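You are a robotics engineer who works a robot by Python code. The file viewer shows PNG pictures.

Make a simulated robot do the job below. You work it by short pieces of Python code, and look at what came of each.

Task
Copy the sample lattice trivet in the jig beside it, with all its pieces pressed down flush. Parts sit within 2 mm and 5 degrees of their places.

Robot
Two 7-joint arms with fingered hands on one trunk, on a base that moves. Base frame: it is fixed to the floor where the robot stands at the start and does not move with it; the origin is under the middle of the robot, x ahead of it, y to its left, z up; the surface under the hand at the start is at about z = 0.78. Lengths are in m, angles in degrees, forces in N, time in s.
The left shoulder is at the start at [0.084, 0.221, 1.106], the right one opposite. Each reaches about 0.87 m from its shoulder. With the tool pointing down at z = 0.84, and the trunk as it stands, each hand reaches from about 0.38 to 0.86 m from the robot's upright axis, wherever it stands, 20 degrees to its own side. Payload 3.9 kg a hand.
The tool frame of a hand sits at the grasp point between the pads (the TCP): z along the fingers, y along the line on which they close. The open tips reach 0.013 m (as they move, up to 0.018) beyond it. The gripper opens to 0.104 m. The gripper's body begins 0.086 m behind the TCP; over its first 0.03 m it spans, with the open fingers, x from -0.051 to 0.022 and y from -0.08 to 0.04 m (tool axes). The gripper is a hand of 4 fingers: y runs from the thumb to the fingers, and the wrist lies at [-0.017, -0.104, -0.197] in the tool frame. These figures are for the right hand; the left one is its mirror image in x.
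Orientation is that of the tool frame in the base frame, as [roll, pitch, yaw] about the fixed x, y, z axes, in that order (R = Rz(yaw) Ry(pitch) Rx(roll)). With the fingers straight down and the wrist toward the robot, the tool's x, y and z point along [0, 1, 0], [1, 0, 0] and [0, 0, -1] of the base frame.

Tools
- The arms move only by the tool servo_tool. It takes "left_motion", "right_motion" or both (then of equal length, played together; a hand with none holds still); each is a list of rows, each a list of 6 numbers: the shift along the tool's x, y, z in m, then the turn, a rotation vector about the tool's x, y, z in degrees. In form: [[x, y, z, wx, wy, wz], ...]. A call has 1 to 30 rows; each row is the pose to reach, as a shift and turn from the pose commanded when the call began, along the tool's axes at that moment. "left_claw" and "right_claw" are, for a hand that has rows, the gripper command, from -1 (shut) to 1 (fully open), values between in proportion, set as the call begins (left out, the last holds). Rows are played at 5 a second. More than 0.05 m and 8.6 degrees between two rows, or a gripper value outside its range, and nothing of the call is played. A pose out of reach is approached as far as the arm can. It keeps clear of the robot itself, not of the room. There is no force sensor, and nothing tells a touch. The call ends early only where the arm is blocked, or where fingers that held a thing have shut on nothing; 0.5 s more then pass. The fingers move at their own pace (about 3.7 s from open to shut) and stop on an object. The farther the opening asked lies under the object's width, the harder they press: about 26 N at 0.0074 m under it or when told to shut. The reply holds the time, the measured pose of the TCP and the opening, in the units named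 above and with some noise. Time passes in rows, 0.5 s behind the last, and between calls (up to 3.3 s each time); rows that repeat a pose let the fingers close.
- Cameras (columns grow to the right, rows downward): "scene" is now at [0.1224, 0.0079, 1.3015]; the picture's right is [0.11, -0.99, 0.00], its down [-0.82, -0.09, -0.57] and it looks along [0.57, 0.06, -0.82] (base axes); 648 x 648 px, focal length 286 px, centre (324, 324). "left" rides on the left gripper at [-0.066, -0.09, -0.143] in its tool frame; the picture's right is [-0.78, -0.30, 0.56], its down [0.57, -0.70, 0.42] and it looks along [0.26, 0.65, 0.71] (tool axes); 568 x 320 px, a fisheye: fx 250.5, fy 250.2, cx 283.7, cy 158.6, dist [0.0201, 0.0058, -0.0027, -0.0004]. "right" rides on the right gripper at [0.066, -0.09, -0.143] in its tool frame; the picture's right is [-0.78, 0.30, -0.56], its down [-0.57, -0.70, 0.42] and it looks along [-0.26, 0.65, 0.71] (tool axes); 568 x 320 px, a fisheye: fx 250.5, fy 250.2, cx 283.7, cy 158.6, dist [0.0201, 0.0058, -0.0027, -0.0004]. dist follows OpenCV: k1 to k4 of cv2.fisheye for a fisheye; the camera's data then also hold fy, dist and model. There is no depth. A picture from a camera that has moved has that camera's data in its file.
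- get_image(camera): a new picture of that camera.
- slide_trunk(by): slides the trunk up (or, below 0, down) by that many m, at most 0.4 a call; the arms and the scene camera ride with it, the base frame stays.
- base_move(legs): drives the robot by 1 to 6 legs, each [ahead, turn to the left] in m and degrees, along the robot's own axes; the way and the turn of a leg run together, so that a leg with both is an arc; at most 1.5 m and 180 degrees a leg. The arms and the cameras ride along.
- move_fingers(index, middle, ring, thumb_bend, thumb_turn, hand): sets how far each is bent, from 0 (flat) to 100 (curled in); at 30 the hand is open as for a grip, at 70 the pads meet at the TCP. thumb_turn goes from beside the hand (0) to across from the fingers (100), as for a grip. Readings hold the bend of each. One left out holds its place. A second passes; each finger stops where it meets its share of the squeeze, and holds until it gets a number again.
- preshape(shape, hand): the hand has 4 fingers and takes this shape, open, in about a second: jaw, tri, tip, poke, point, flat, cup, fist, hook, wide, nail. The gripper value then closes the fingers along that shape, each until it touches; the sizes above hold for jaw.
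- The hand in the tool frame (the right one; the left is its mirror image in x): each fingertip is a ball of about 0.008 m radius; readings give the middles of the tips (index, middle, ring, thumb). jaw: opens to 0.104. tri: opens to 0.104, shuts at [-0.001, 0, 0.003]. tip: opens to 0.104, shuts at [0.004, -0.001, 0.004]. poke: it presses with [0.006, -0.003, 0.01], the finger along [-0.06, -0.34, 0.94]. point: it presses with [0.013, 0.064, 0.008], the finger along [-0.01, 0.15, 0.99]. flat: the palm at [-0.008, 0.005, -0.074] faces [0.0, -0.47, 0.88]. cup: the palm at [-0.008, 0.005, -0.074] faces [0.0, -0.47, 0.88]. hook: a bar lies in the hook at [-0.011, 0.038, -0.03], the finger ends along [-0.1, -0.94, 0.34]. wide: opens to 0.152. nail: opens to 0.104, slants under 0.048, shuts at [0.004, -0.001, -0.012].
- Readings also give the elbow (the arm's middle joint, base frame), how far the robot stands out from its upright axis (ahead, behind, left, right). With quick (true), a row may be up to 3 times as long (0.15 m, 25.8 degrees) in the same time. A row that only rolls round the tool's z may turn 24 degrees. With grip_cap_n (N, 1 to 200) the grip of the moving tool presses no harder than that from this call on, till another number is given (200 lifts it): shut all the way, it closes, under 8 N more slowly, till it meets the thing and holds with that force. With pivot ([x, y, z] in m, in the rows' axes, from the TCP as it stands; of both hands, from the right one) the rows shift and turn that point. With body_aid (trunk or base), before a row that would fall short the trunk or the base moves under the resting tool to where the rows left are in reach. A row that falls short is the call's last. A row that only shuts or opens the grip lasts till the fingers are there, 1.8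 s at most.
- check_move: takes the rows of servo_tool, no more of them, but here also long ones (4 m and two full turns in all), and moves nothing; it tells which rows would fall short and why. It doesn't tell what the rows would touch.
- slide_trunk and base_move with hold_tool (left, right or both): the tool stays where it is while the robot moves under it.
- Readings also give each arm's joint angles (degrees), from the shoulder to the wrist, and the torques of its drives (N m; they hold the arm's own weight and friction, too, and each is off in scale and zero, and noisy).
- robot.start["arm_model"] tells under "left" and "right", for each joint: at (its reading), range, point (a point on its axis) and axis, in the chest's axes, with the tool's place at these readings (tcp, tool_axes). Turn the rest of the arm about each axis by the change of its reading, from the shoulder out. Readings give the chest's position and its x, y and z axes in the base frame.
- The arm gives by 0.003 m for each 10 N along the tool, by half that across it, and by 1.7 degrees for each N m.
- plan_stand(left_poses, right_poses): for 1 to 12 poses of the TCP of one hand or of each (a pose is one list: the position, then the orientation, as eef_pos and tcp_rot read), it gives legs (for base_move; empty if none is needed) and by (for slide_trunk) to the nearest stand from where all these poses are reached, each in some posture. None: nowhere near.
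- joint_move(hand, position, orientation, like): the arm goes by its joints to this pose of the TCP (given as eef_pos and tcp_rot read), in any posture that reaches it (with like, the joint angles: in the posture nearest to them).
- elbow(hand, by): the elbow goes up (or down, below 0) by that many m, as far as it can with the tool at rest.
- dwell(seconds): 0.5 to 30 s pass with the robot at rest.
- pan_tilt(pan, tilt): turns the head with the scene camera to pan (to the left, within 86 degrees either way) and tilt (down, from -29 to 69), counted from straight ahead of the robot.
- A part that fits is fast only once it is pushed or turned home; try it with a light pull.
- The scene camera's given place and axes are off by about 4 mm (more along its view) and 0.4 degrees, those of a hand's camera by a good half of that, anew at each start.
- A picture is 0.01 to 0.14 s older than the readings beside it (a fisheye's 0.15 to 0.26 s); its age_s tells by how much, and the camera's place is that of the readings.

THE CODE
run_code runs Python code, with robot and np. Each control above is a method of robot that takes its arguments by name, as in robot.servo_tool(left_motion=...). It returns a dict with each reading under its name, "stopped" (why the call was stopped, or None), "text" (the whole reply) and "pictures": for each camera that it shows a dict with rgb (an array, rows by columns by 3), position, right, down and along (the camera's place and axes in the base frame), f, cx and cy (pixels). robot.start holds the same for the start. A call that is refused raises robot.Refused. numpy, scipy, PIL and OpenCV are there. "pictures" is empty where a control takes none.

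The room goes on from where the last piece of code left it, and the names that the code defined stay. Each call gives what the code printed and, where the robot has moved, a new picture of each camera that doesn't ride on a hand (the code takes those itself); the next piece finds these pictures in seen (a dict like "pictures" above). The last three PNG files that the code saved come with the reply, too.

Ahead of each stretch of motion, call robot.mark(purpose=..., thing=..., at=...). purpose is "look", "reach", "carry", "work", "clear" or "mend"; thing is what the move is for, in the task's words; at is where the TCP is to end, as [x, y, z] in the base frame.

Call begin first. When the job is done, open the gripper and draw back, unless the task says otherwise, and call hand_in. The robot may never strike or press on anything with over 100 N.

Request:
begin()

```text
The code runs in /workdir/runs/start0.
time_s: 0.0
left_eef_pos: [0.5567, 0.2956, 1.071]
left_tcp_rot: [179.9, 0.0, 90.0]
left_grip_width: 0.1038
left_shape: jaw
left_bend: [30.0, 30.0, 30.0, 30.0, 98.0]
left_fingertips: [[-0.0128, 0.0595, 0.003], [0.0112, 0.06, 0.005], [0.035, 0.0601, -0.0012], [-0.0003, -0.0604, 0.0007]]
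left_joint angles: [41.9, 80.7, -14.4, 121.2, 73.5, -87.6, 45.0]
left_joint torques: [12.11, 7.91, 7.95, -1.82, -0.85, 0.69, 0.19]
left_elbow: [0.1942, 0.4909, 1.1041]
right_eef_pos: [0.5819, -0.2371, 1.0486]
right_tcp_rot: [-179.9, 0.0, 89.9]
right_grip_width: 0.1038
right_shape: jaw
right_bend: [30.0, 30.0, 30.0, 30.0, 98.0]
right_fingertips: [[0.0122, 0.059, 0.0036], [-0.0112, 0.0596, 0.0037], [-0.0347, 0.0582, -0.0006], [-0.0003, -0.0602, 0.0004]]
right_joint angles: [56.9, 74.5, -26.9, 100.1, -108.5, 85.6, -147.0]
right_joint torques: [14.64, 7.91, 9.56, 0.51, 0.39, -0.66, 0.04]
right_elbow: [0.2433, -0.4655, 1.114]
trunk travel left (down, up): [-0.554, 0.386]
robot x, y, heading: [0.0012, -0.0011, 0.0]
stands out: [0.658, 0.235, 0.564, 0.541]
chest position: [-0.0007, -0.0005, 1.1014]
chest axes: [[1.0, 0.0, -0.0002], [0.0, 1.0, 0.0], [0.0002, 0.0, 1.0]]
head pan, tilt: [6.3, 55.2]
at 0 s; pictures: scene
```

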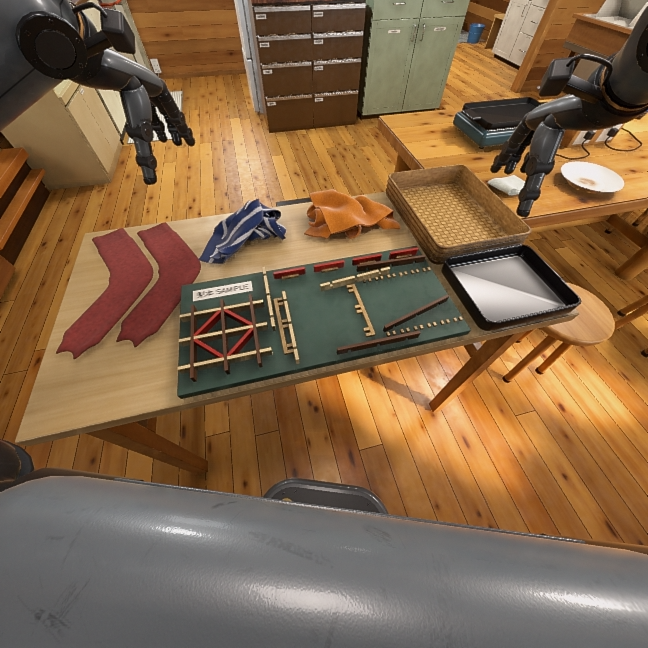

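```python
from PIL import Image
import cv2
print(robot.start.keys())
print(robot.start['arm_model'])
s=robot.get_image(camera='scene')
print(s.keys())
p=s['pictures']['scene']
print({k:v for k,v in p.items() if k!='rgb'})
im=Image.fromarray(p['rgb'])
im.crop((160,230,490,410)).resize((1650,900),Image.LANCZOS).save('a.png')
for c in ['left','right']:
    q=robot.get_image(camera=c)['pictures'][c]
    print({k:v for k,v in q.items() if k!='rgb'})
    Image.fromarray(q['rgb']).resize((1136,640),Image.LANCZOS).save(c+'.png')
```

```text
dict_keys(['stopped', 'text', 'time_s', 'left_eef_pos', 'left_tcp_rot', 'left_grip_width', 'left_shape', 'left_bend', 'left_fingertips', 'left_joint angles', 'left_joint torques', 'left_elbow', 'right_eef_pos', 'right_tcp_rot', 'right_grip_width', 'right_shape', 'right_bend', 'right_fingertips', 'right_joint angles', 'right_joint torques', 'right_elbow', 'trunk travel left (down, up)', 'robot x, y, heading', 'stands out', 'chest position', 'chest axes', 'head pan, tilt', 'pictures', 'arm_model'])
{'left': {'at': [41.91, 80.67, -14.44, 121.25, 73.47, -87.64, 45.03], 'range': [[-66.0, 170.0], [-23.0, 147.0], [-147.0, 147.0], [2.0, 144.0], [-164.0, 164.0], [-115.0, 115.0], [-172.0, 172.0]], 'point': [[0.0698, 0.1535, 0.0001], [0.0835, 0.2215, 0.0051], [0.1094, 0.3042, 0.0005], [0.1957, 0.4897, 0.0025], [0.2809, 0.433, 0.0505], [0.4522, 0.3127, 0.1676], [0.4853, 0.3127, 0.1236]], 'axis': [[0.0001, -0.9553, -0.2955], [0.7441, -0.1974, 0.6382], [-0.2982, -0.953, 0.053], [0.3933, -0.1732, -0.9029], [-0.5888, 0.7068, -0.3921], [-0.565, -0.7068, -0.4256], [-0.6017, 0.0001, 0.7987]], 'slides': [False, False, False, False, False, False, False], 'tcp': [0.5566, 0.2959, -0.029], 'tool_axes': [[-0.0001, 1.0, -0.0002], [1.0, 0.0001, -0.0001], [-0.0001, -0.0002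, -1.0]]}, 'right': {'at': [56.91, 74.5, -26.9, 100.06, -108.5, 85.58, -147.05], 'range': [[-66.0, 170.0], [-23.0, 147.0], [-147.0, 147.0], [2.0, 144.0], [-164.0, 164.0], [-115.0, 115.0], [-172.0, 172.0]], 'point': [[0.0698, -0.1536, 0.0001], [0.087, -0.2203, 0.009], [0.1263, -0.2976, 0.0061], [0.2419, -0.4663, 0.0127], [0.3373, -0.4312, 0.0623], [0.476, -0.2538, 0.1446], [0.5091, -0.2538, 0.1007]], 'axis': [[-0.0001, -0.9553, 0.2955], [-0.5458, -0.2476, -0.8005], [0.4525, -0.8912, -0.0329], [-0.382, -0.227, 0.8958], [0.7143, 0.5425, 0.4421], [-0.4348, 0.839, -0.327], [0.6018, 0.0006, -0.7987]], 'slides': [False, False, False, False, False, False, False], 'tcp': [0.5805, -0.2369, -0.052], 'tool_axes': [[-0.0005, 1.0, 0.0004], [1.0, 0.0005, 0.0], [0.0, 0.0004, -1.0]]}}
dict_keys(['stopped', 'text', 'taken', 'pictures'])
{'position': array([0.1224, 0.0079, 1.3015]), 'right': array([ 0.1105, -0.9939,  0.    ]), 'down': array([-0.8164, -0.0908, -0.5704]), 'along': array([ 0.5669,  0.063 , -0.8214]), 'f': 286.5, 'cx': 324.0, 'cy': 324.0, 'age_s': 0.027}
{'position': array([0.4668, 0.2301, 1.2139]), 'right': array([-0.2967, -0.776 , -0.5567]), 'down': array([-0.7004,  0.5731, -0.4255]), 'along': array([ 0.6492,  0.2637, -0.7135]), 'f': 250.5, 'cx': 283.7, 'cy': 158.6, 'fy': 250.2, 'dist': array([ 0.0201,  0.0058, -0.0027, -0.0004]), 'model': 'fisheye', 'age_s': 0.182}
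{'position': array([ 0.491 , -0.171 ,  1.1925]), 'right': array([ 0.2957, -0.7758,  0.5574]), 'down': array([-0.7026, -0.5721, -0.4234]), 'along': array([ 0.6473, -0.2663, -0.7143]), 'f': 250.5, 'cx': 283.7, 'cy': 158.6, 'fy': 250.2, 'dist': array([ 0.0201,  0.0058, -0.0027, -0.0004]), 'model': 'fisheye', 'age_s': 0.224}
at 0 s; pictures: a.png, left.png, right.png
```

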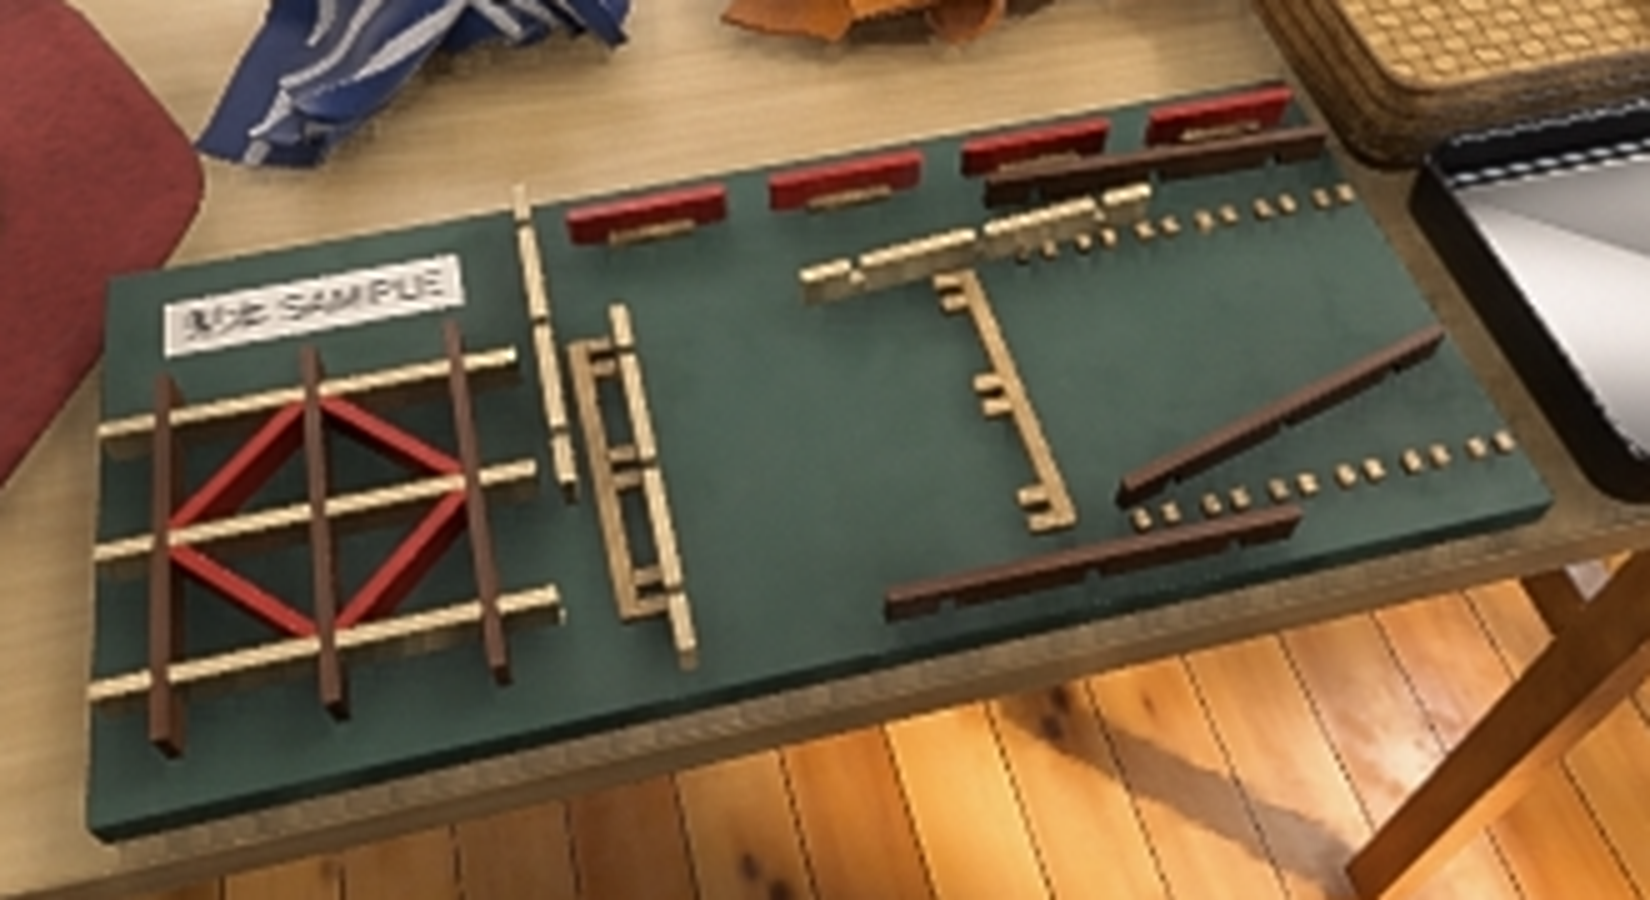

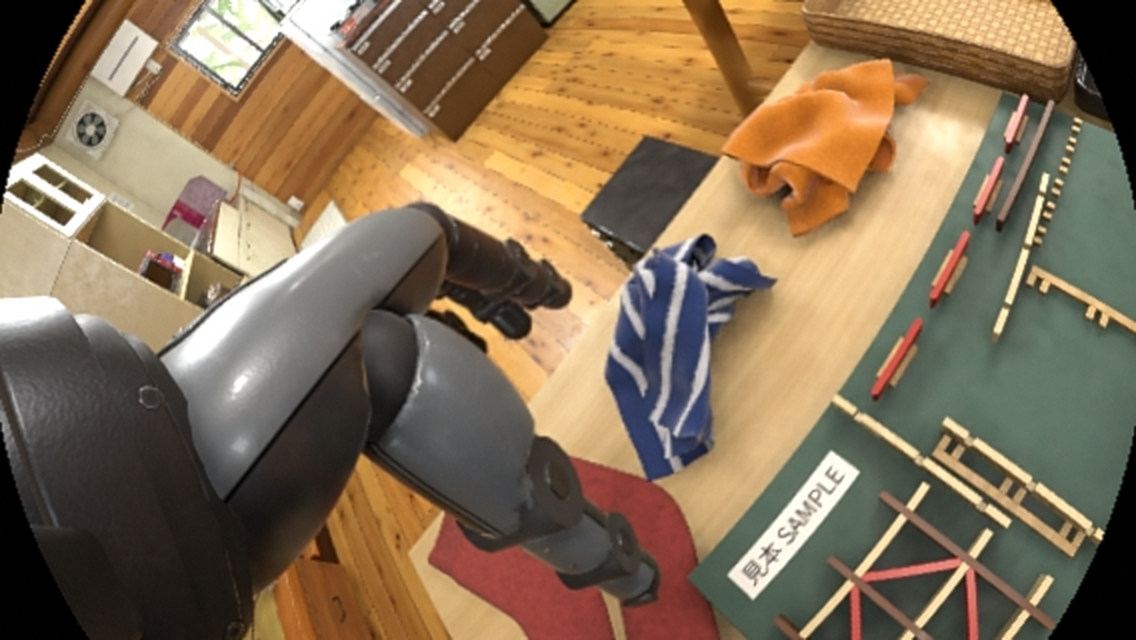

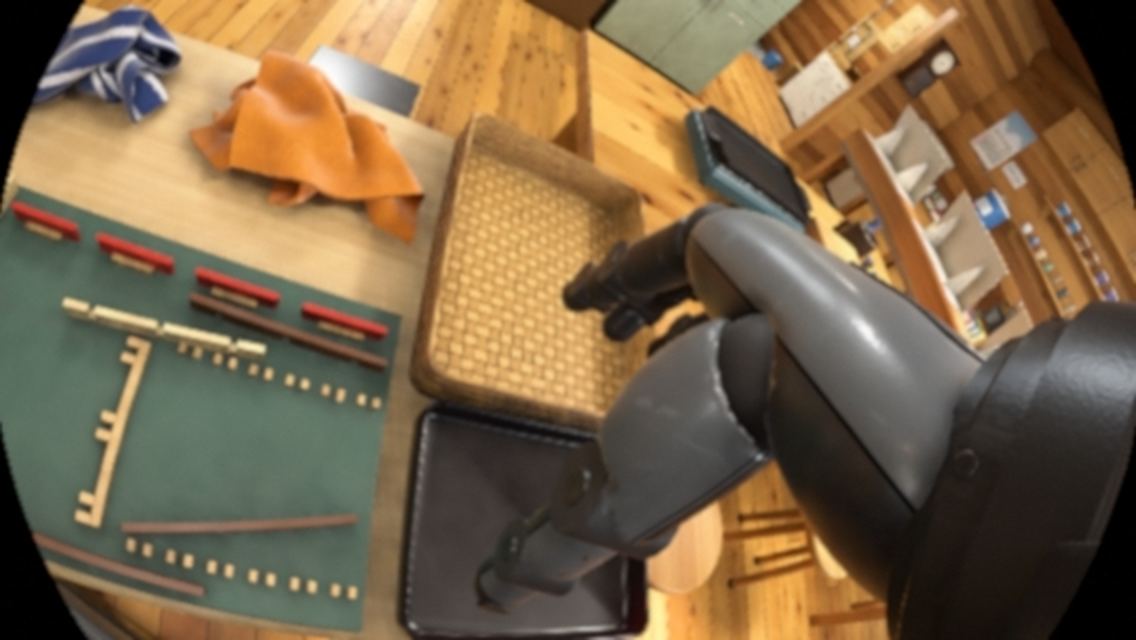

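```python
from scipy.spatial.transform import Rotation as Rot
from scipy.optimize import least_squares
def camR(p):
    R=np.array([p['right'],p['down'],p['along']],float)
    u,_,vt=np.linalg.svd(R); return u@vt
def proj(p,X):
    X=np.asarray(X,float); sh=X.shape[:-1]; X=X.reshape(-1,3)
    c=(X-p['position'])@camR(p).T
    if p.get('model')=='fisheye':
        r=np.hypot(c[:,0],c[:,1]); th=np.arctan2(r,c[:,2]); k=p['dist']
        td=th*(1+k[0]*th**2+k[1]*th**4+k[2]*th**6+k[3]*th**8)
        s=td/np.maximum(r,1e-12)
        uv=np.stack([p['f']*c[:,0]*s+p['cx'],p['fy']*c[:,1]*s+p['cy']],-1)
    else:
        uv=np.stack([p['f']*c[:,0]/c[:,2]+p['cx'],p['f']*c[:,1]/c[:,2]+p['cy']],-1)
    return uv.reshape(sh+(2,))
def ray(p,uv):
    u,v=uv
    if p.get('model')=='fisheye':
        x=(u-p['cx'])/p['f']; y=(v-p['cy'])/p['fy']; td=np.hypot(x,y); th=td; k=p['dist']
        for _ in range(20):
            th=td/(1+k[0]*th**2+k[1]*th**4+k[2]*th**6+k[3]*th**8)
        d=np.array([x/td*np.sin(th),y/td*np.sin(th),np.cos(th)])
    else:
        d=np.array([(u-p['cx'])/p['f'],(v-p['cy'])/p['f'],1.]); d/=np.linalg.norm(d)
    return camR(p).T@d
def onz(p,uv,z):
    d=ray(p,uv); return p['position']+d*(z-p['position'][2])/d[2]
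def tri(obs):
    A=np.zeros((3,3));b=np.zeros(3)
    for p,uv in obs:
        d=ray(p,uv); M=np.eye(3)-np.outer(d,d); A+=M; b+=M@p['position']
    X=np.linalg.solve(A,b)
    return X,[np.round(proj(p,X)-uv,2) for p,uv in obs]
def grab(c,n=6):
    ps=[robot.get_image(camera=c)['pictures'][c] for _ in range(n)]
    q=dict(ps[-1]); q['rgb']=np.mean([x['rgb'].astype(np.float32) for x in ps],0)
    for k in ['position','right','down','along']: q[k]=np.mean([x[k] for x in ps],0)
    q['name']=c
    return q
def u8(a): return np.clip(a,0,255).astype(np.uint8)
def ortho(p,z,x0,x1,y0,y1,res=0.0005,grid=0.02):
    # up = +x, left = +y
    xs=np.arange(x1,x0,-res); ys=np.arange(y1,y0,-res)
    XX,YY=np.meshgrid(xs,ys,indexing='ij')
    uv=proj(p,np.stack([XX,YY,np.full_like(XX,z)],-1)).astype(np.float32)
    o=u8(cv2.remap(np.asarray(p['rgb'],np.float32),uv[...,0],uv[...,1],cv2.INTER_CUBIC)).copy()
    if grid:
        for x in np.arange(np.ceil(x0/grid)*grid,x1,grid):
            r=int(round((x1-x)/res)); cv2.line(o,(0,r),(8,r),(255,255,255),1); cv2.putText(o,'%.0f'%(x*1000),(10,r+4),0,0.4,(255,255,255),1)
            for y in np.arange(np.ceil(y0/grid)*grid,y1,grid):
                c=int(round((y1-y)/res)); cv2.circle(o,(c,r),1,(0,255,255),-1)
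        for y in np.arange(np.ceil(y0/grid)*grid,y1,grid):
            c=int(round((y1-y)/res)); cv2.putText(o,'%.0f'%(y*1000),(c-12,12),0,0.4,(255,255,255),1)
    return o
def save(a,n): Image.fromarray(u8(a)).save(n)
def crop(p,u0,v0,u1,v1,k=6,grid=10):
    # pixel centres at integer coordinates
    us=u0+np.arange((u1-u0)*k)/k; vs=v0+np.arange((v1-v0)*k)/k
    U,V=np.meshgrid(us,vs)
    o=u8(cv2.remap(np.asarray(p['rgb'],np.float32),U.astype(np.float32),V.astype(np.float32),cv2.INTER_CUBIC)).copy()
    if grid:
        for u in range(int(np.ceil(u0/grid))*grid,u1,grid):
            cv2.putText(o,str(u),((u-u0)*k-12,12),0,0.4,(255,255,255),1)
            for v in range(int(np.ceil(v0/grid))*grid,v1,grid): cv2.circle(o,((u-u0)*k,(v-v0)*k),1,(0,255,255),-1)
        for v in range(int(np.ceil(v0/grid))*grid,v1,grid): cv2.putText(o,str(v),(2,(v-v0)*k+4),0,0.4,(255,255,255),1)
    return o
a=robot.get_image(camera='scene');b=robot.get_image(camera='scene')
print(a['text'],b['text'],np.abs(a['pictures']['scene']['rgb'].astype(float)-b['pictures']['scene']['rgb']).mean())
S0=grab('scene',10);L0=grab('left',10);R0=grab('right',10)
print(robot.get_image(camera='left')['text'])
save(crop(S0,170,255,320,405,8),'a.png')
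save(crop(S0,305,235,480,365,8),'b.png')
save(crop(L0,340,30,568,320,5),'c.png')
```

```text
taken taken 0.8000900205761317
taken
at 0 s; pictures: a.png, b.png, c.png
```

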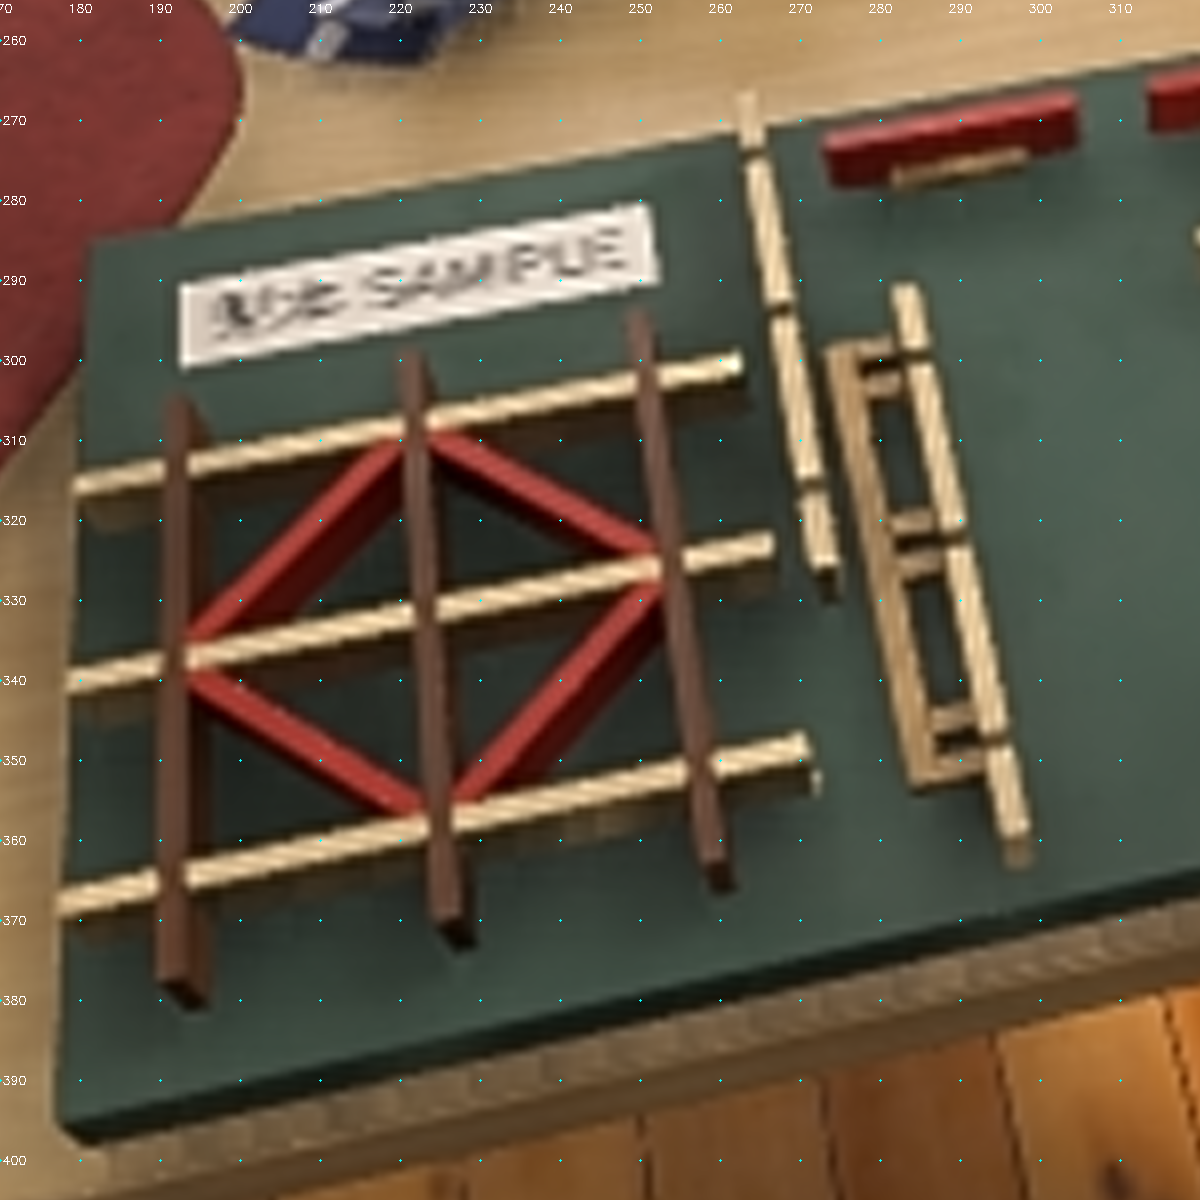

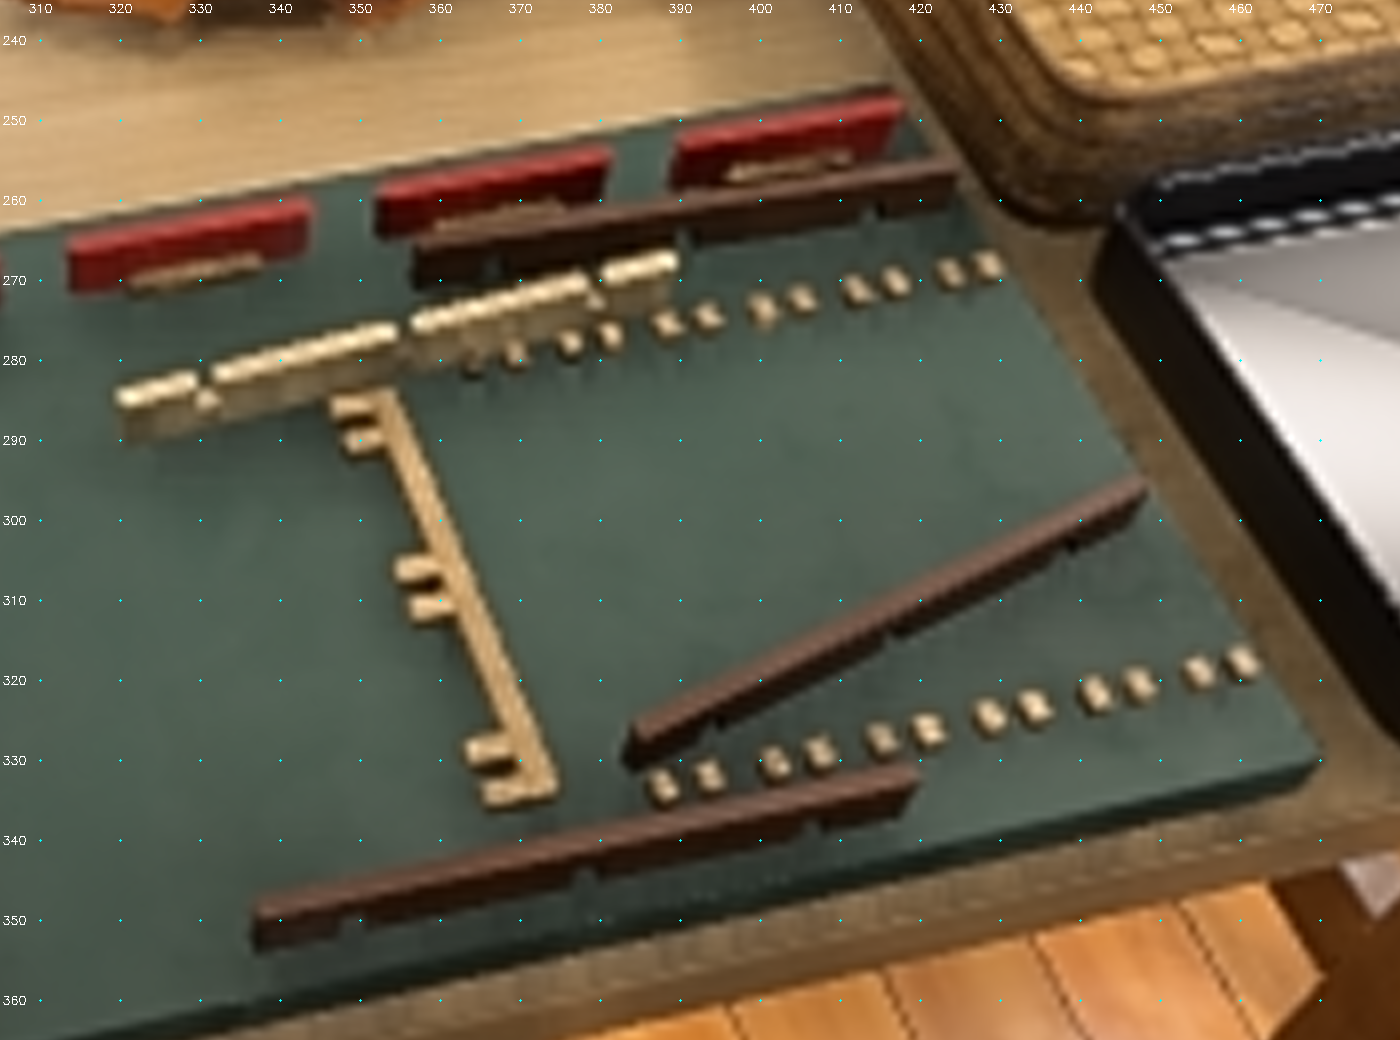

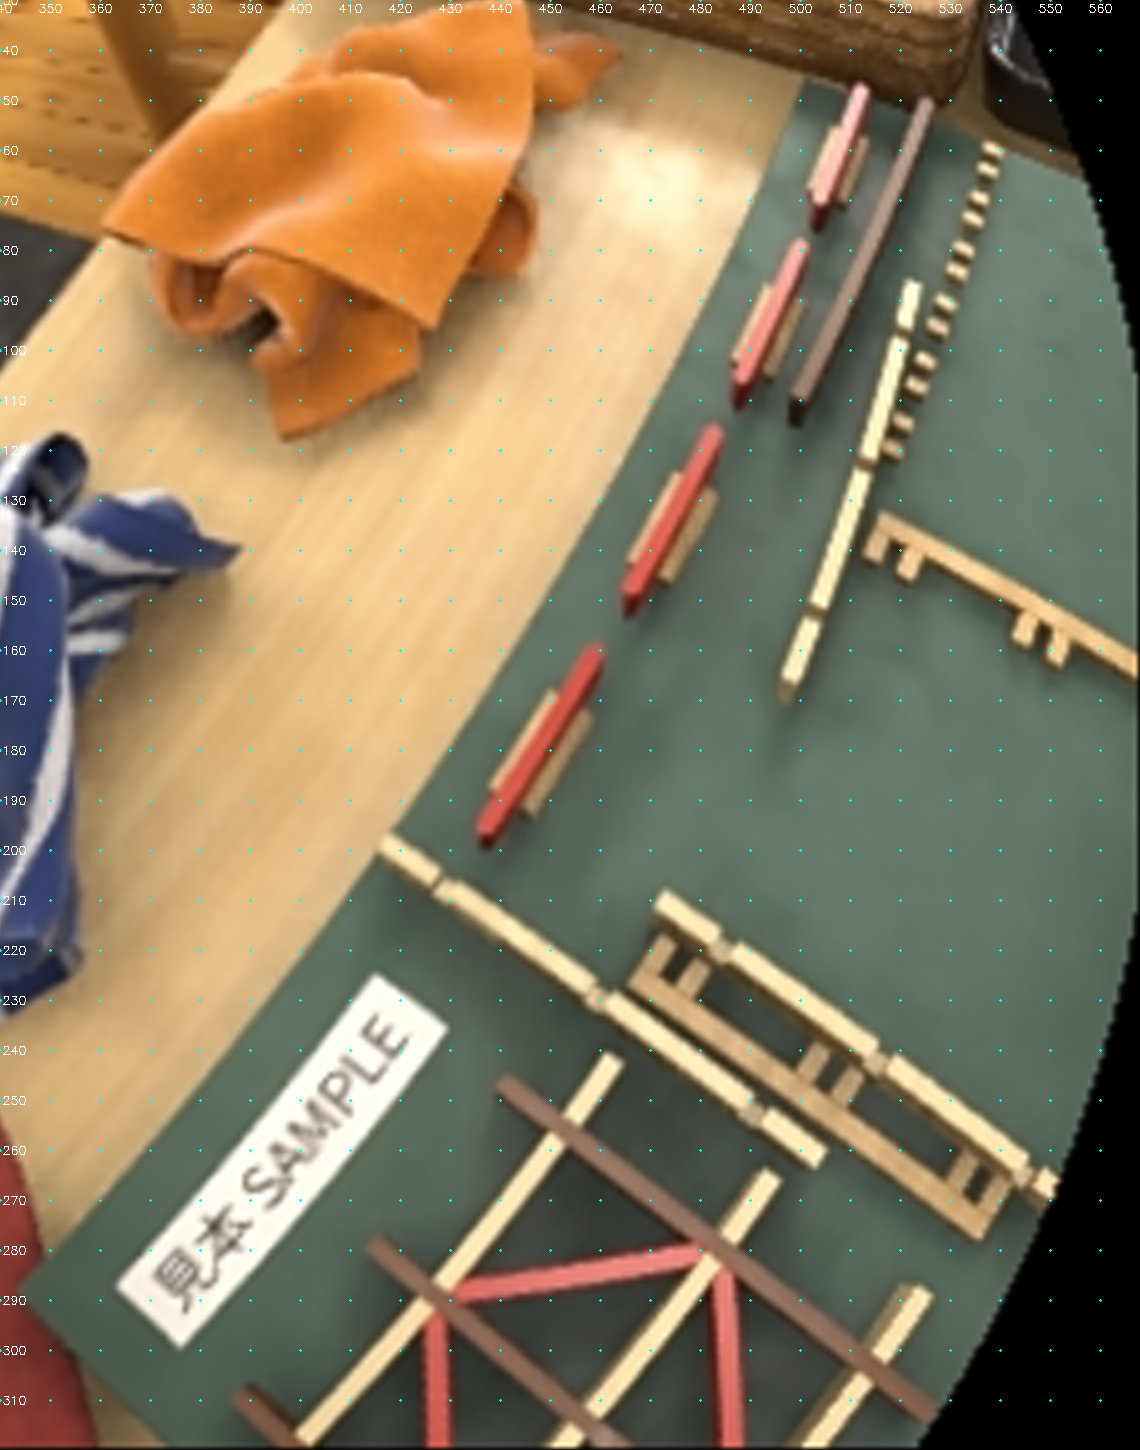

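```python
for nm,s,l in [('labTL',(192.5,290.5),(363.3,287)),('labTR',(251,280.5),(415,225)),('labBR',(252.5,290.3),(429.5,235.5)),('labBL',(192.5,301),(376,299.5)),
 ('samp x far mid',(221.8,307.5),(428.5,288)),('samp x far right',(250.8,302.5),(452.5,255.5)),('samp x mid right',(254,325),(483.5,279)),('samp near right',(257.5,350.5),(514.5,302.8)),
 ('A mid notch',(267.5,293.3),(459.5,229)),('B mid notch',(289.3,322.3),(515.5,242.5)),('C mid notch',(355.5,275.8),(513.3,122.3)),('matTL',(181.3,285),(344,287)),('Lfence far',(273.3,298.3),(465.5,226.5)),('Lfence near',(283.8,353),(536,278)),('Rfence far',(353.8,283.5),(516,132))]:
    X,r=tri([(S0,s),(L0,l)]);print(nm,X.round(4),r)
save(ortho(S0,0.81,0.33,0.66,-0.26,0.36,0.0004),'a.png')
save(ortho(L0,0.81,0.33,0.66,-0.26,0.36,0.0004),'b.png')
save(ortho(R0,0.81,0.33,0.66,-0.26,0.36,0.0004),'c.png')
```

```text
labTL [0.5108 0.3399 0.8239] [array([ 1.68, -0.33]), array([-1.29,  1.87])]
labTR [0.5558 0.2231 0.8214] [array([ 0.23, -0.11]), array([-0.15,  0.36])]
labBR [0.5297 0.2131 0.8187] [array([ 0.39, -0.19]), array([-0.25,  0.6 ])]
labBL [0.4843 0.331  0.8207] [array([ 1.71, -0.33]), array([-1.32,  1.89])]
samp x far mid [0.4616 0.2533 0.8382] [array([ 1.65, -0.54]), array([-1.21,  2.21])]
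samp x far right [0.4838 0.2012 0.8338] [array([ 0.66, -0.3 ]), array([-0.44,  1.01])]
samp x mid right [0.4303 0.1809 0.8311] [array([ 0.87, -0.39]), array([-0.58,  1.28])]
samp near right [0.3749 0.1599 0.8299] [array([ 1.15, -0.5 ]), array([-0.75,  1.61])]
A mid notch [0.5099 0.1723 0.836 ] [array([ 0.1 , -0.05]), array([-0.06,  0.16])]
B mid notch [0.4447 0.1141 0.8293] [array([ 0.01, -0.  ]), array([-0.  ,  0.01])]
C mid notch [ 0.5859 -0.0115  0.8309] [array([-0.34,  0.36]), array([ 0.06, -0.68])]
matTL [0.5243 0.3697 0.8236] [array([ 2.32, -0.35]), array([-1.79,  2.42])]
Lfence far [0.5089 0.1611 0.8224] [array([ 0.26, -0.15]), array([-0.15,  0.43])]
Lfence near [0.3816 0.1131 0.8173] [array([ 0.75, -0.4 ]), array([-0.45,  1.11])]
Rfence far [ 0.5742 -0.0094  0.8179] [array([-0.34,  0.34]), array([ 0.07, -0.66])]
at 0 s; pictures: a.png, b.png, c.png
```

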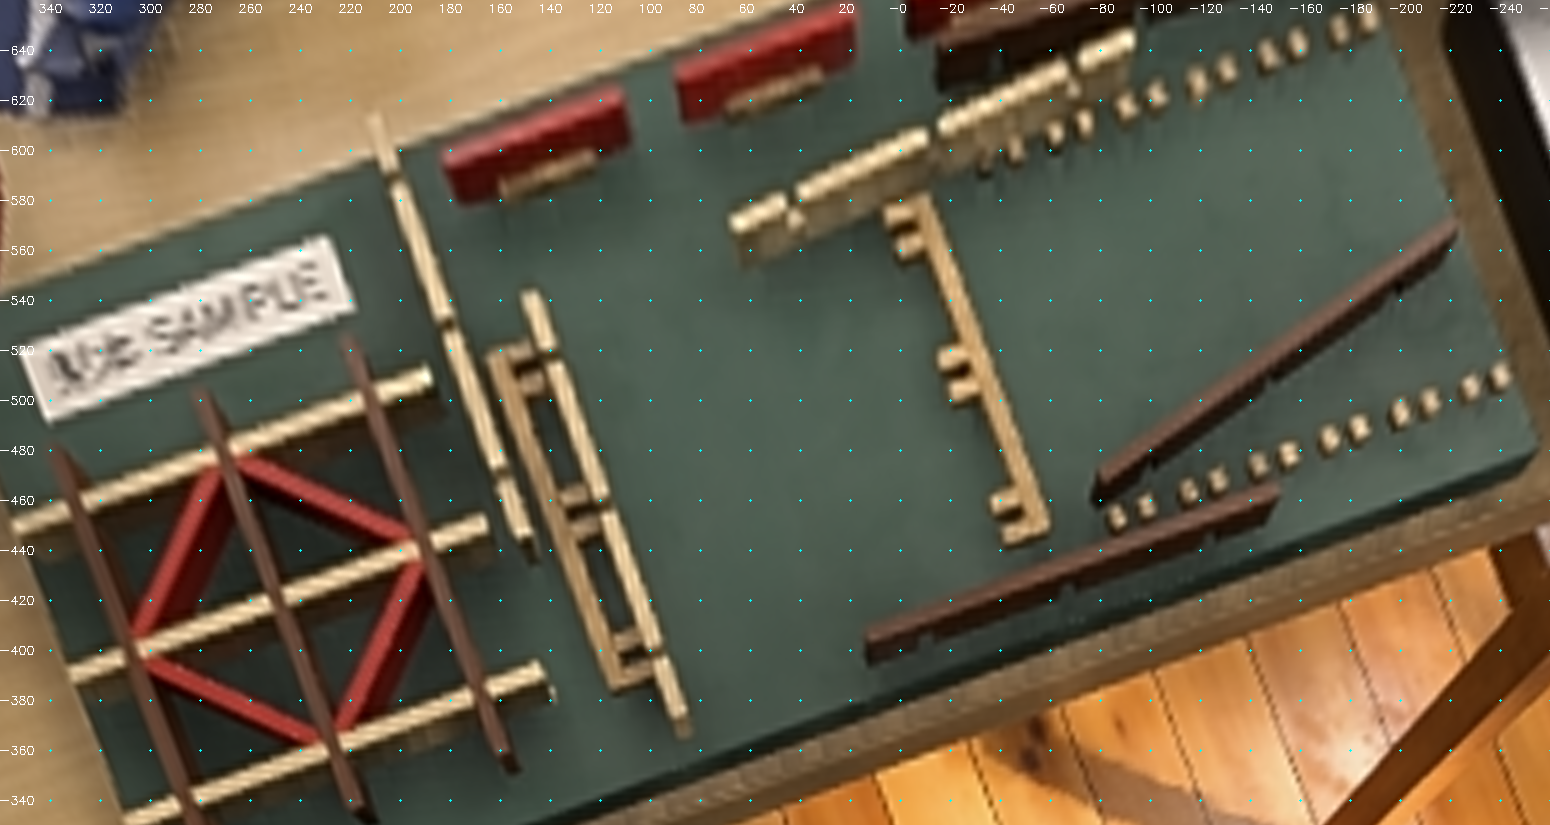

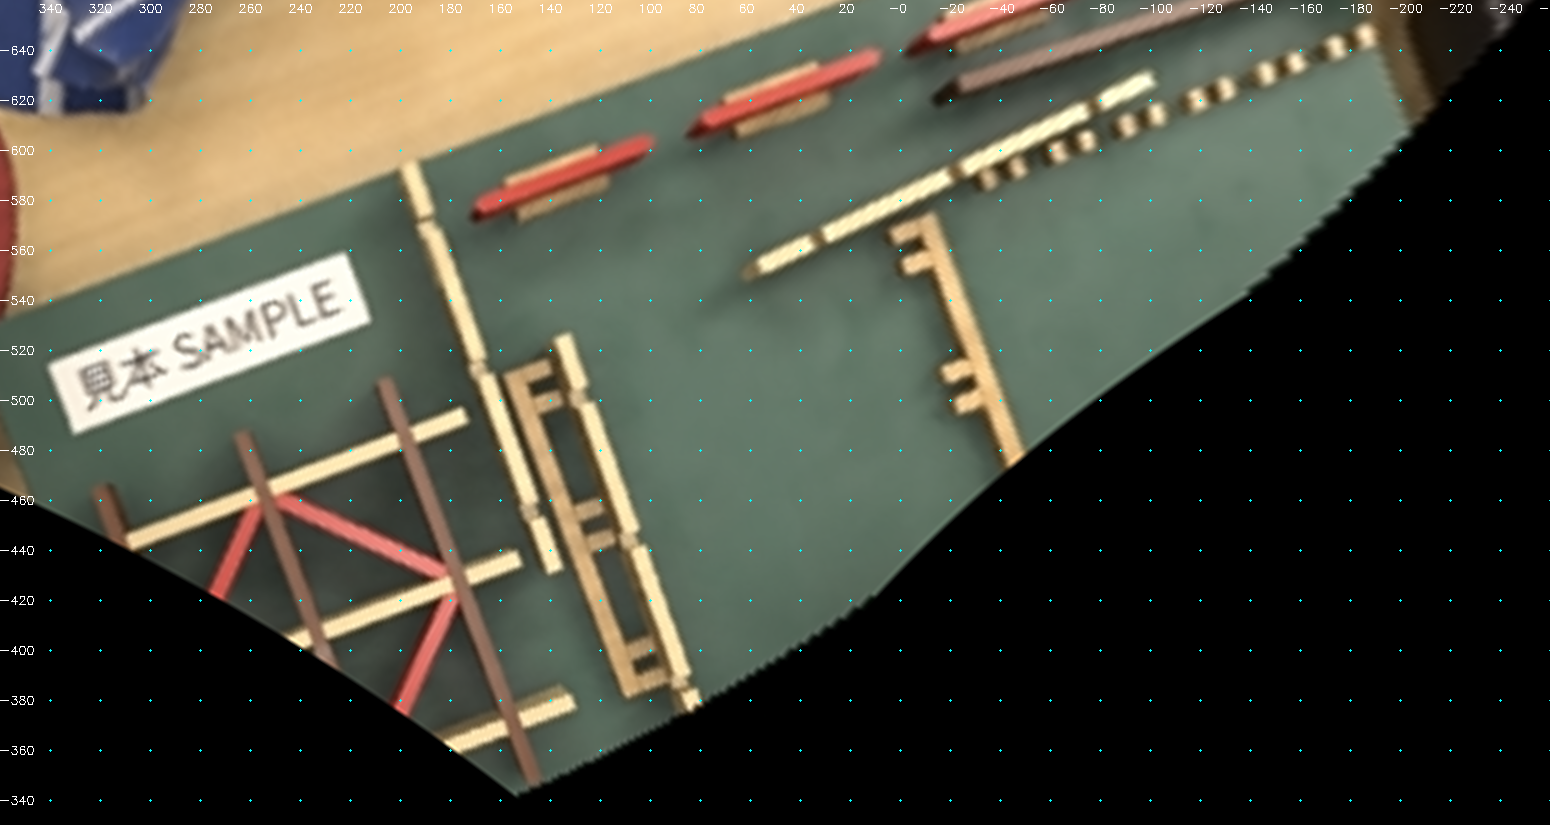

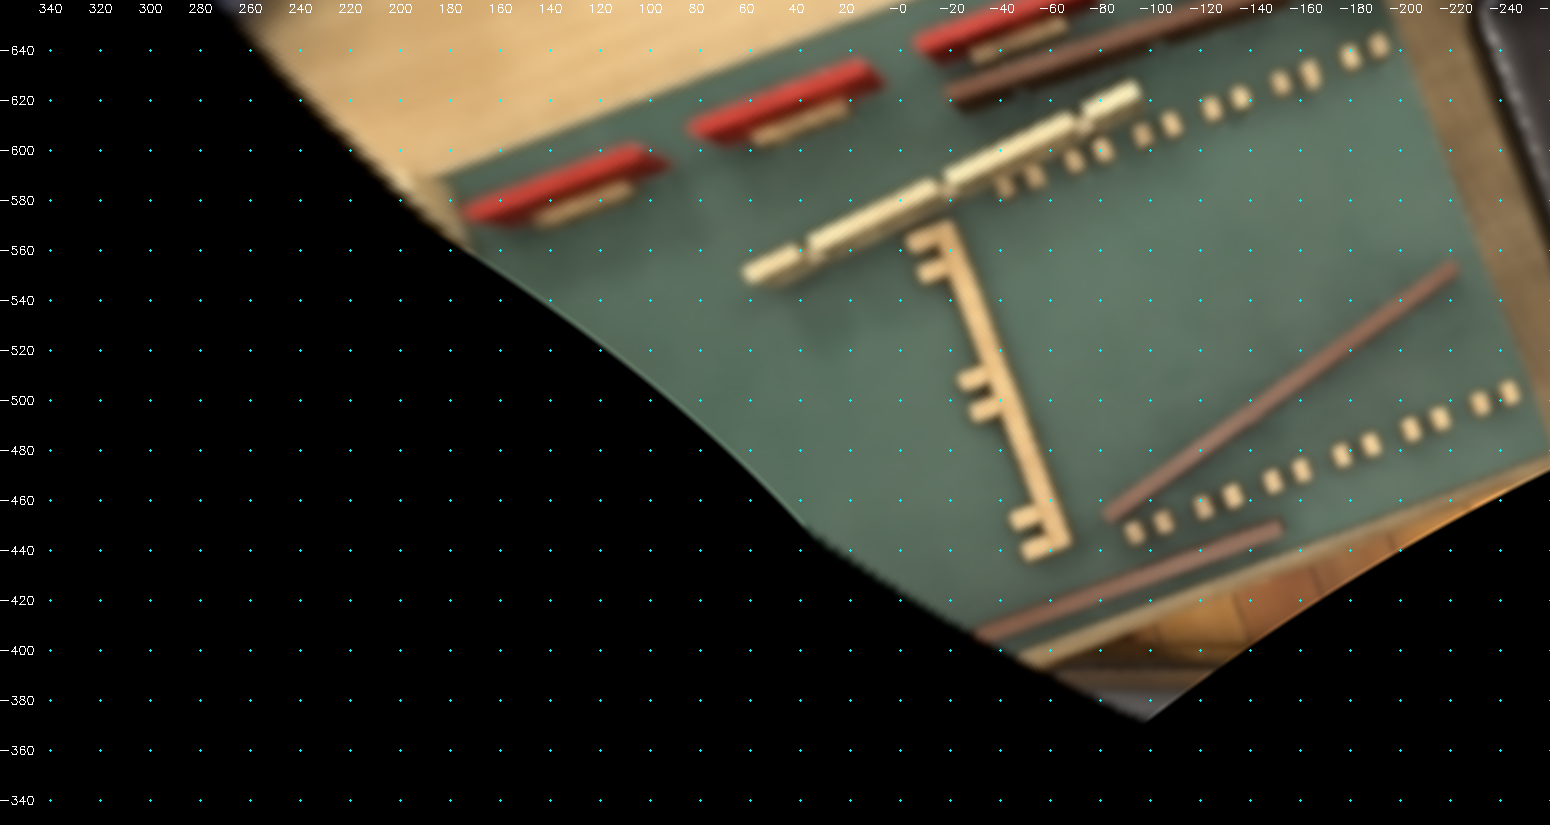

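```python
import time,os
print(os.cpu_count())
def Rpsi(psi,tilt=0,side=0):
    # tool pointing down, tool y heading psi (deg)
    return Rot.from_euler('xyz',[180,0,90+psi],degrees=True).as_matrix()@Rot.from_euler('xy',[tilt,side],degrees=True).as_matrix()
cmd={}
for h in ['left','right']:
    cmd[h]=(np.array(robot.start[h+'_eef_pos'],float),Rot.from_euler('xyz',robot.start[h+'_tcp_rot'],degrees=True).as_matrix())
def row(h,P,R,frm=None):
    P0,R0_=frm or cmd[h]
    return list(map(float,R0_.T@(np.array(P)-P0)))+list(map(float,Rot.from_matrix(R0_.T@R).as_rotvec(degrees=True)))
def chk(h,poses):
    r=robot.check_move(**{h+'_motion':[row(h,P,R) for P,R in poses]})
    return r['text']
for h,P,psi in [('left',(0.445,0.114,0.825),-70),('left',(0.51,0.172,0.825),-70),('left',(0.42,0.03,0.825),20),('left',(0.535,0.07,0.825),20),('left',(0.586,-0.012,0.825),25),
   ('left',(0.42,-0.07,0.825),20),('left',(0.5,-0.15,0.825),35),('left',(0.64,-0.1,0.825),18),('left',(0.68,-0.13,0.825),20),('left',(0.5,-0.01,0.825),-70),('left',(0.5,0.0,0.825),65),('left',(0.5,0.0,0.825),-115),
   ('right',(0.46,0.11,0.825),110),('right',(0.5,-0.01,0.825),110),('right',(0.68,-0.13,0.825),20),('right',(0.42,-0.07,0.825),20),('right',(0.5,0.09,0.825),65),('right',(0.44,0.07,0.825),-25)]:
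    print(h,P,psi,chk(h,[(np.array(P)+[0,0,0.06],Rpsi(psi)),(P,Rpsi(psi))]))
save(crop(R0,0,80,220,320,5),'a.png')
```

```text
2
left (0.445, 0.114, 0.825) -70 every row is in reach
left fingertips at the last pose, as now bent (base frame): [[0.454, 0.055, 0.823], [0.476, 0.061, 0.822], [0.498, 0.07, 0.826], [0.424, 0.17, 0.825]]
left (0.51, 0.172, 0.825) -70 every row is in reach
left fingertips at the last pose, as now bent (base frame): [[0.519, 0.113, 0.823], [0.541, 0.119, 0.822], [0.563, 0.128, 0.826], [0.489, 0.228, 0.825]]
left (0.42, 0.03, 0.825) 20 every row is in reach
left fingertips at the last pose, as now bent (base frame): [[0.479, 0.039, 0.823], [0.472, 0.061, 0.822], [0.464, 0.084, 0.826], [0.363, 0.01, 0.825]]
left (0.535, 0.07, 0.825) 20 every row is in reach
left fingertips at the last pose, as now bent (base frame): [[0.594, 0.079, 0.823], [0.587, 0.101, 0.822], [0.579, 0.124, 0.826], [0.478, 0.05, 0.825]]
left (0.586, -0.012, 0.825) 25 every row is in reach
left fingertips at the last pose, as now bent (base frame): [[0.644, 0.002, 0.823], [0.635, 0.023, 0.822], [0.625, 0.045, 0.826], [0.531, -0.037, 0.825]]
left (0.42, -0.07, 0.825) 20 every row is in reach
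left fingertips at the last pose, as now bent (base frame): [[0.479, -0.061, 0.823], [0.472, -0.039, 0.822], [0.464, -0.016, 0.826], [0.363, -0.09, 0.825]]
left (0.5, -0.15, 0.825) 35 every row is in reach
left fingertips at the last pose, as now bent (base frame): [[0.555, -0.126, 0.823], [0.543, -0.106, 0.822], [0.529, -0.087, 0.826], [0.451, -0.184, 0.825]]
left (0.64, -0.1, 0.825) 18 every row is in reach
left fingertips at the last pose, as now bent (base frame): [[0.699, -0.093, 0.823], [0.693, -0.071, 0.822], [0.686, -0.048, 0.826], [0.583, -0.118, 0.825]]
left (0.68, -0.13, 0.825) 20 every row is in reach
left fingertips at the last pose, as now bent (base frame): [[0.739, -0.121, 0.823], [0.732, -0.099, 0.822], [0.724, -0.076, 0.826], [0.623, -0.15, 0.825]]
left (0.5, -0.01, 0.825) -70 every row is in reach
left fingertips at the last pose, as now bent (base frame): [[0.509, -0.069, 0.823], [0.531, -0.063, 0.822], [0.553, -0.054, 0.826], [0.479, 0.046, 0.825]]
left (0.5, 0.0, 0.825) 65 every row is in reach
left fingertips at the last pose, as now bent (base frame): [[0.535, 0.049, 0.823], [0.515, 0.059, 0.822], [0.493, 0.069, 0.826], [0.474, -0.054, 0.825]]
left (0.5, 0.0, 0.825) -115 every row is in reach
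left fingertips at the last pose, as now bent (base frame): [[0.464, -0.048, 0.823], [0.484, -0.059, 0.822], [0.506, -0.069, 0.826], [0.525, 0.054, 0.825]]
right (0.46, 0.11, 0.825) 110 right hand would fall short: row 1, 2 (row 1: joint 7 at its end (1 is at the shoulder); short by 0.258 m and 71.0 degrees; another posture of the arm reaches the last pose; with body_aid the robot looks for a place from which the rows are in reach)
right fingertips at the last pose, as now bent (base frame): [[0.427, 0.161, 0.822], [0.448, 0.17, 0.821], [0.471, 0.177, 0.825], [0.479, 0.054, 0.824]]
right (0.5, -0.01, 0.825) 110 right hand would fall short: row 1, 2 (row 1: joint 7 at its end (1 is at the shoulder); short by 0.209 m and 79.0 degrees; another posture of the arm reaches the last pose; with body_aid the robot looks for a place from which the rows are in reach)
right fingertips at the last pose, as now bent (base frame): [[0.467, 0.041, 0.822], [0.488, 0.05, 0.821], [0.511, 0.057, 0.825], [0.519, -0.066, 0.824]]
right (0.68, -0.13, 0.825) 20 every row is in reach
right fingertips at the last pose, as now bent (base frame): [[0.73, -0.098, 0.823], [0.739, -0.119, 0.822], [0.746, -0.142, 0.826], [0.623, -0.15, 0.825]]
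right (0.42, -0.07, 0.825) 20 every row is in reach
right fingertips at the last pose, as now bent (base frame): [[0.47, -0.039, 0.822], [0.479, -0.06, 0.821], [0.486, -0.083, 0.825], [0.362, -0.091, 0.824]]
right (0.5, 0.09, 0.825) 65 right hand would fall short: row 1, 2 (row 1: joint 7 at its end (1 is at the shoulder); short by 0.039 m and 7.0 degrees; another posture of the arm reaches the last pose; with body_aid the robot looks for a place from which the rows are in reach)
right fingertips at the last pose, as now bent (base frame): [[0.512, 0.149, 0.822], [0.534, 0.14, 0.822], [0.555, 0.129, 0.826], [0.473, 0.036, 0.824]]
right (0.44, 0.07, 0.825) -25 every row is in reach
right fingertips at the last pose, as now bent (base frame): [[0.497, 0.056, 0.822], [0.488, 0.035, 0.821], [0.477, 0.013, 0.825], [0.384, 0.095, 0.824]]
at 0 s; pictures: scene, a.png
```

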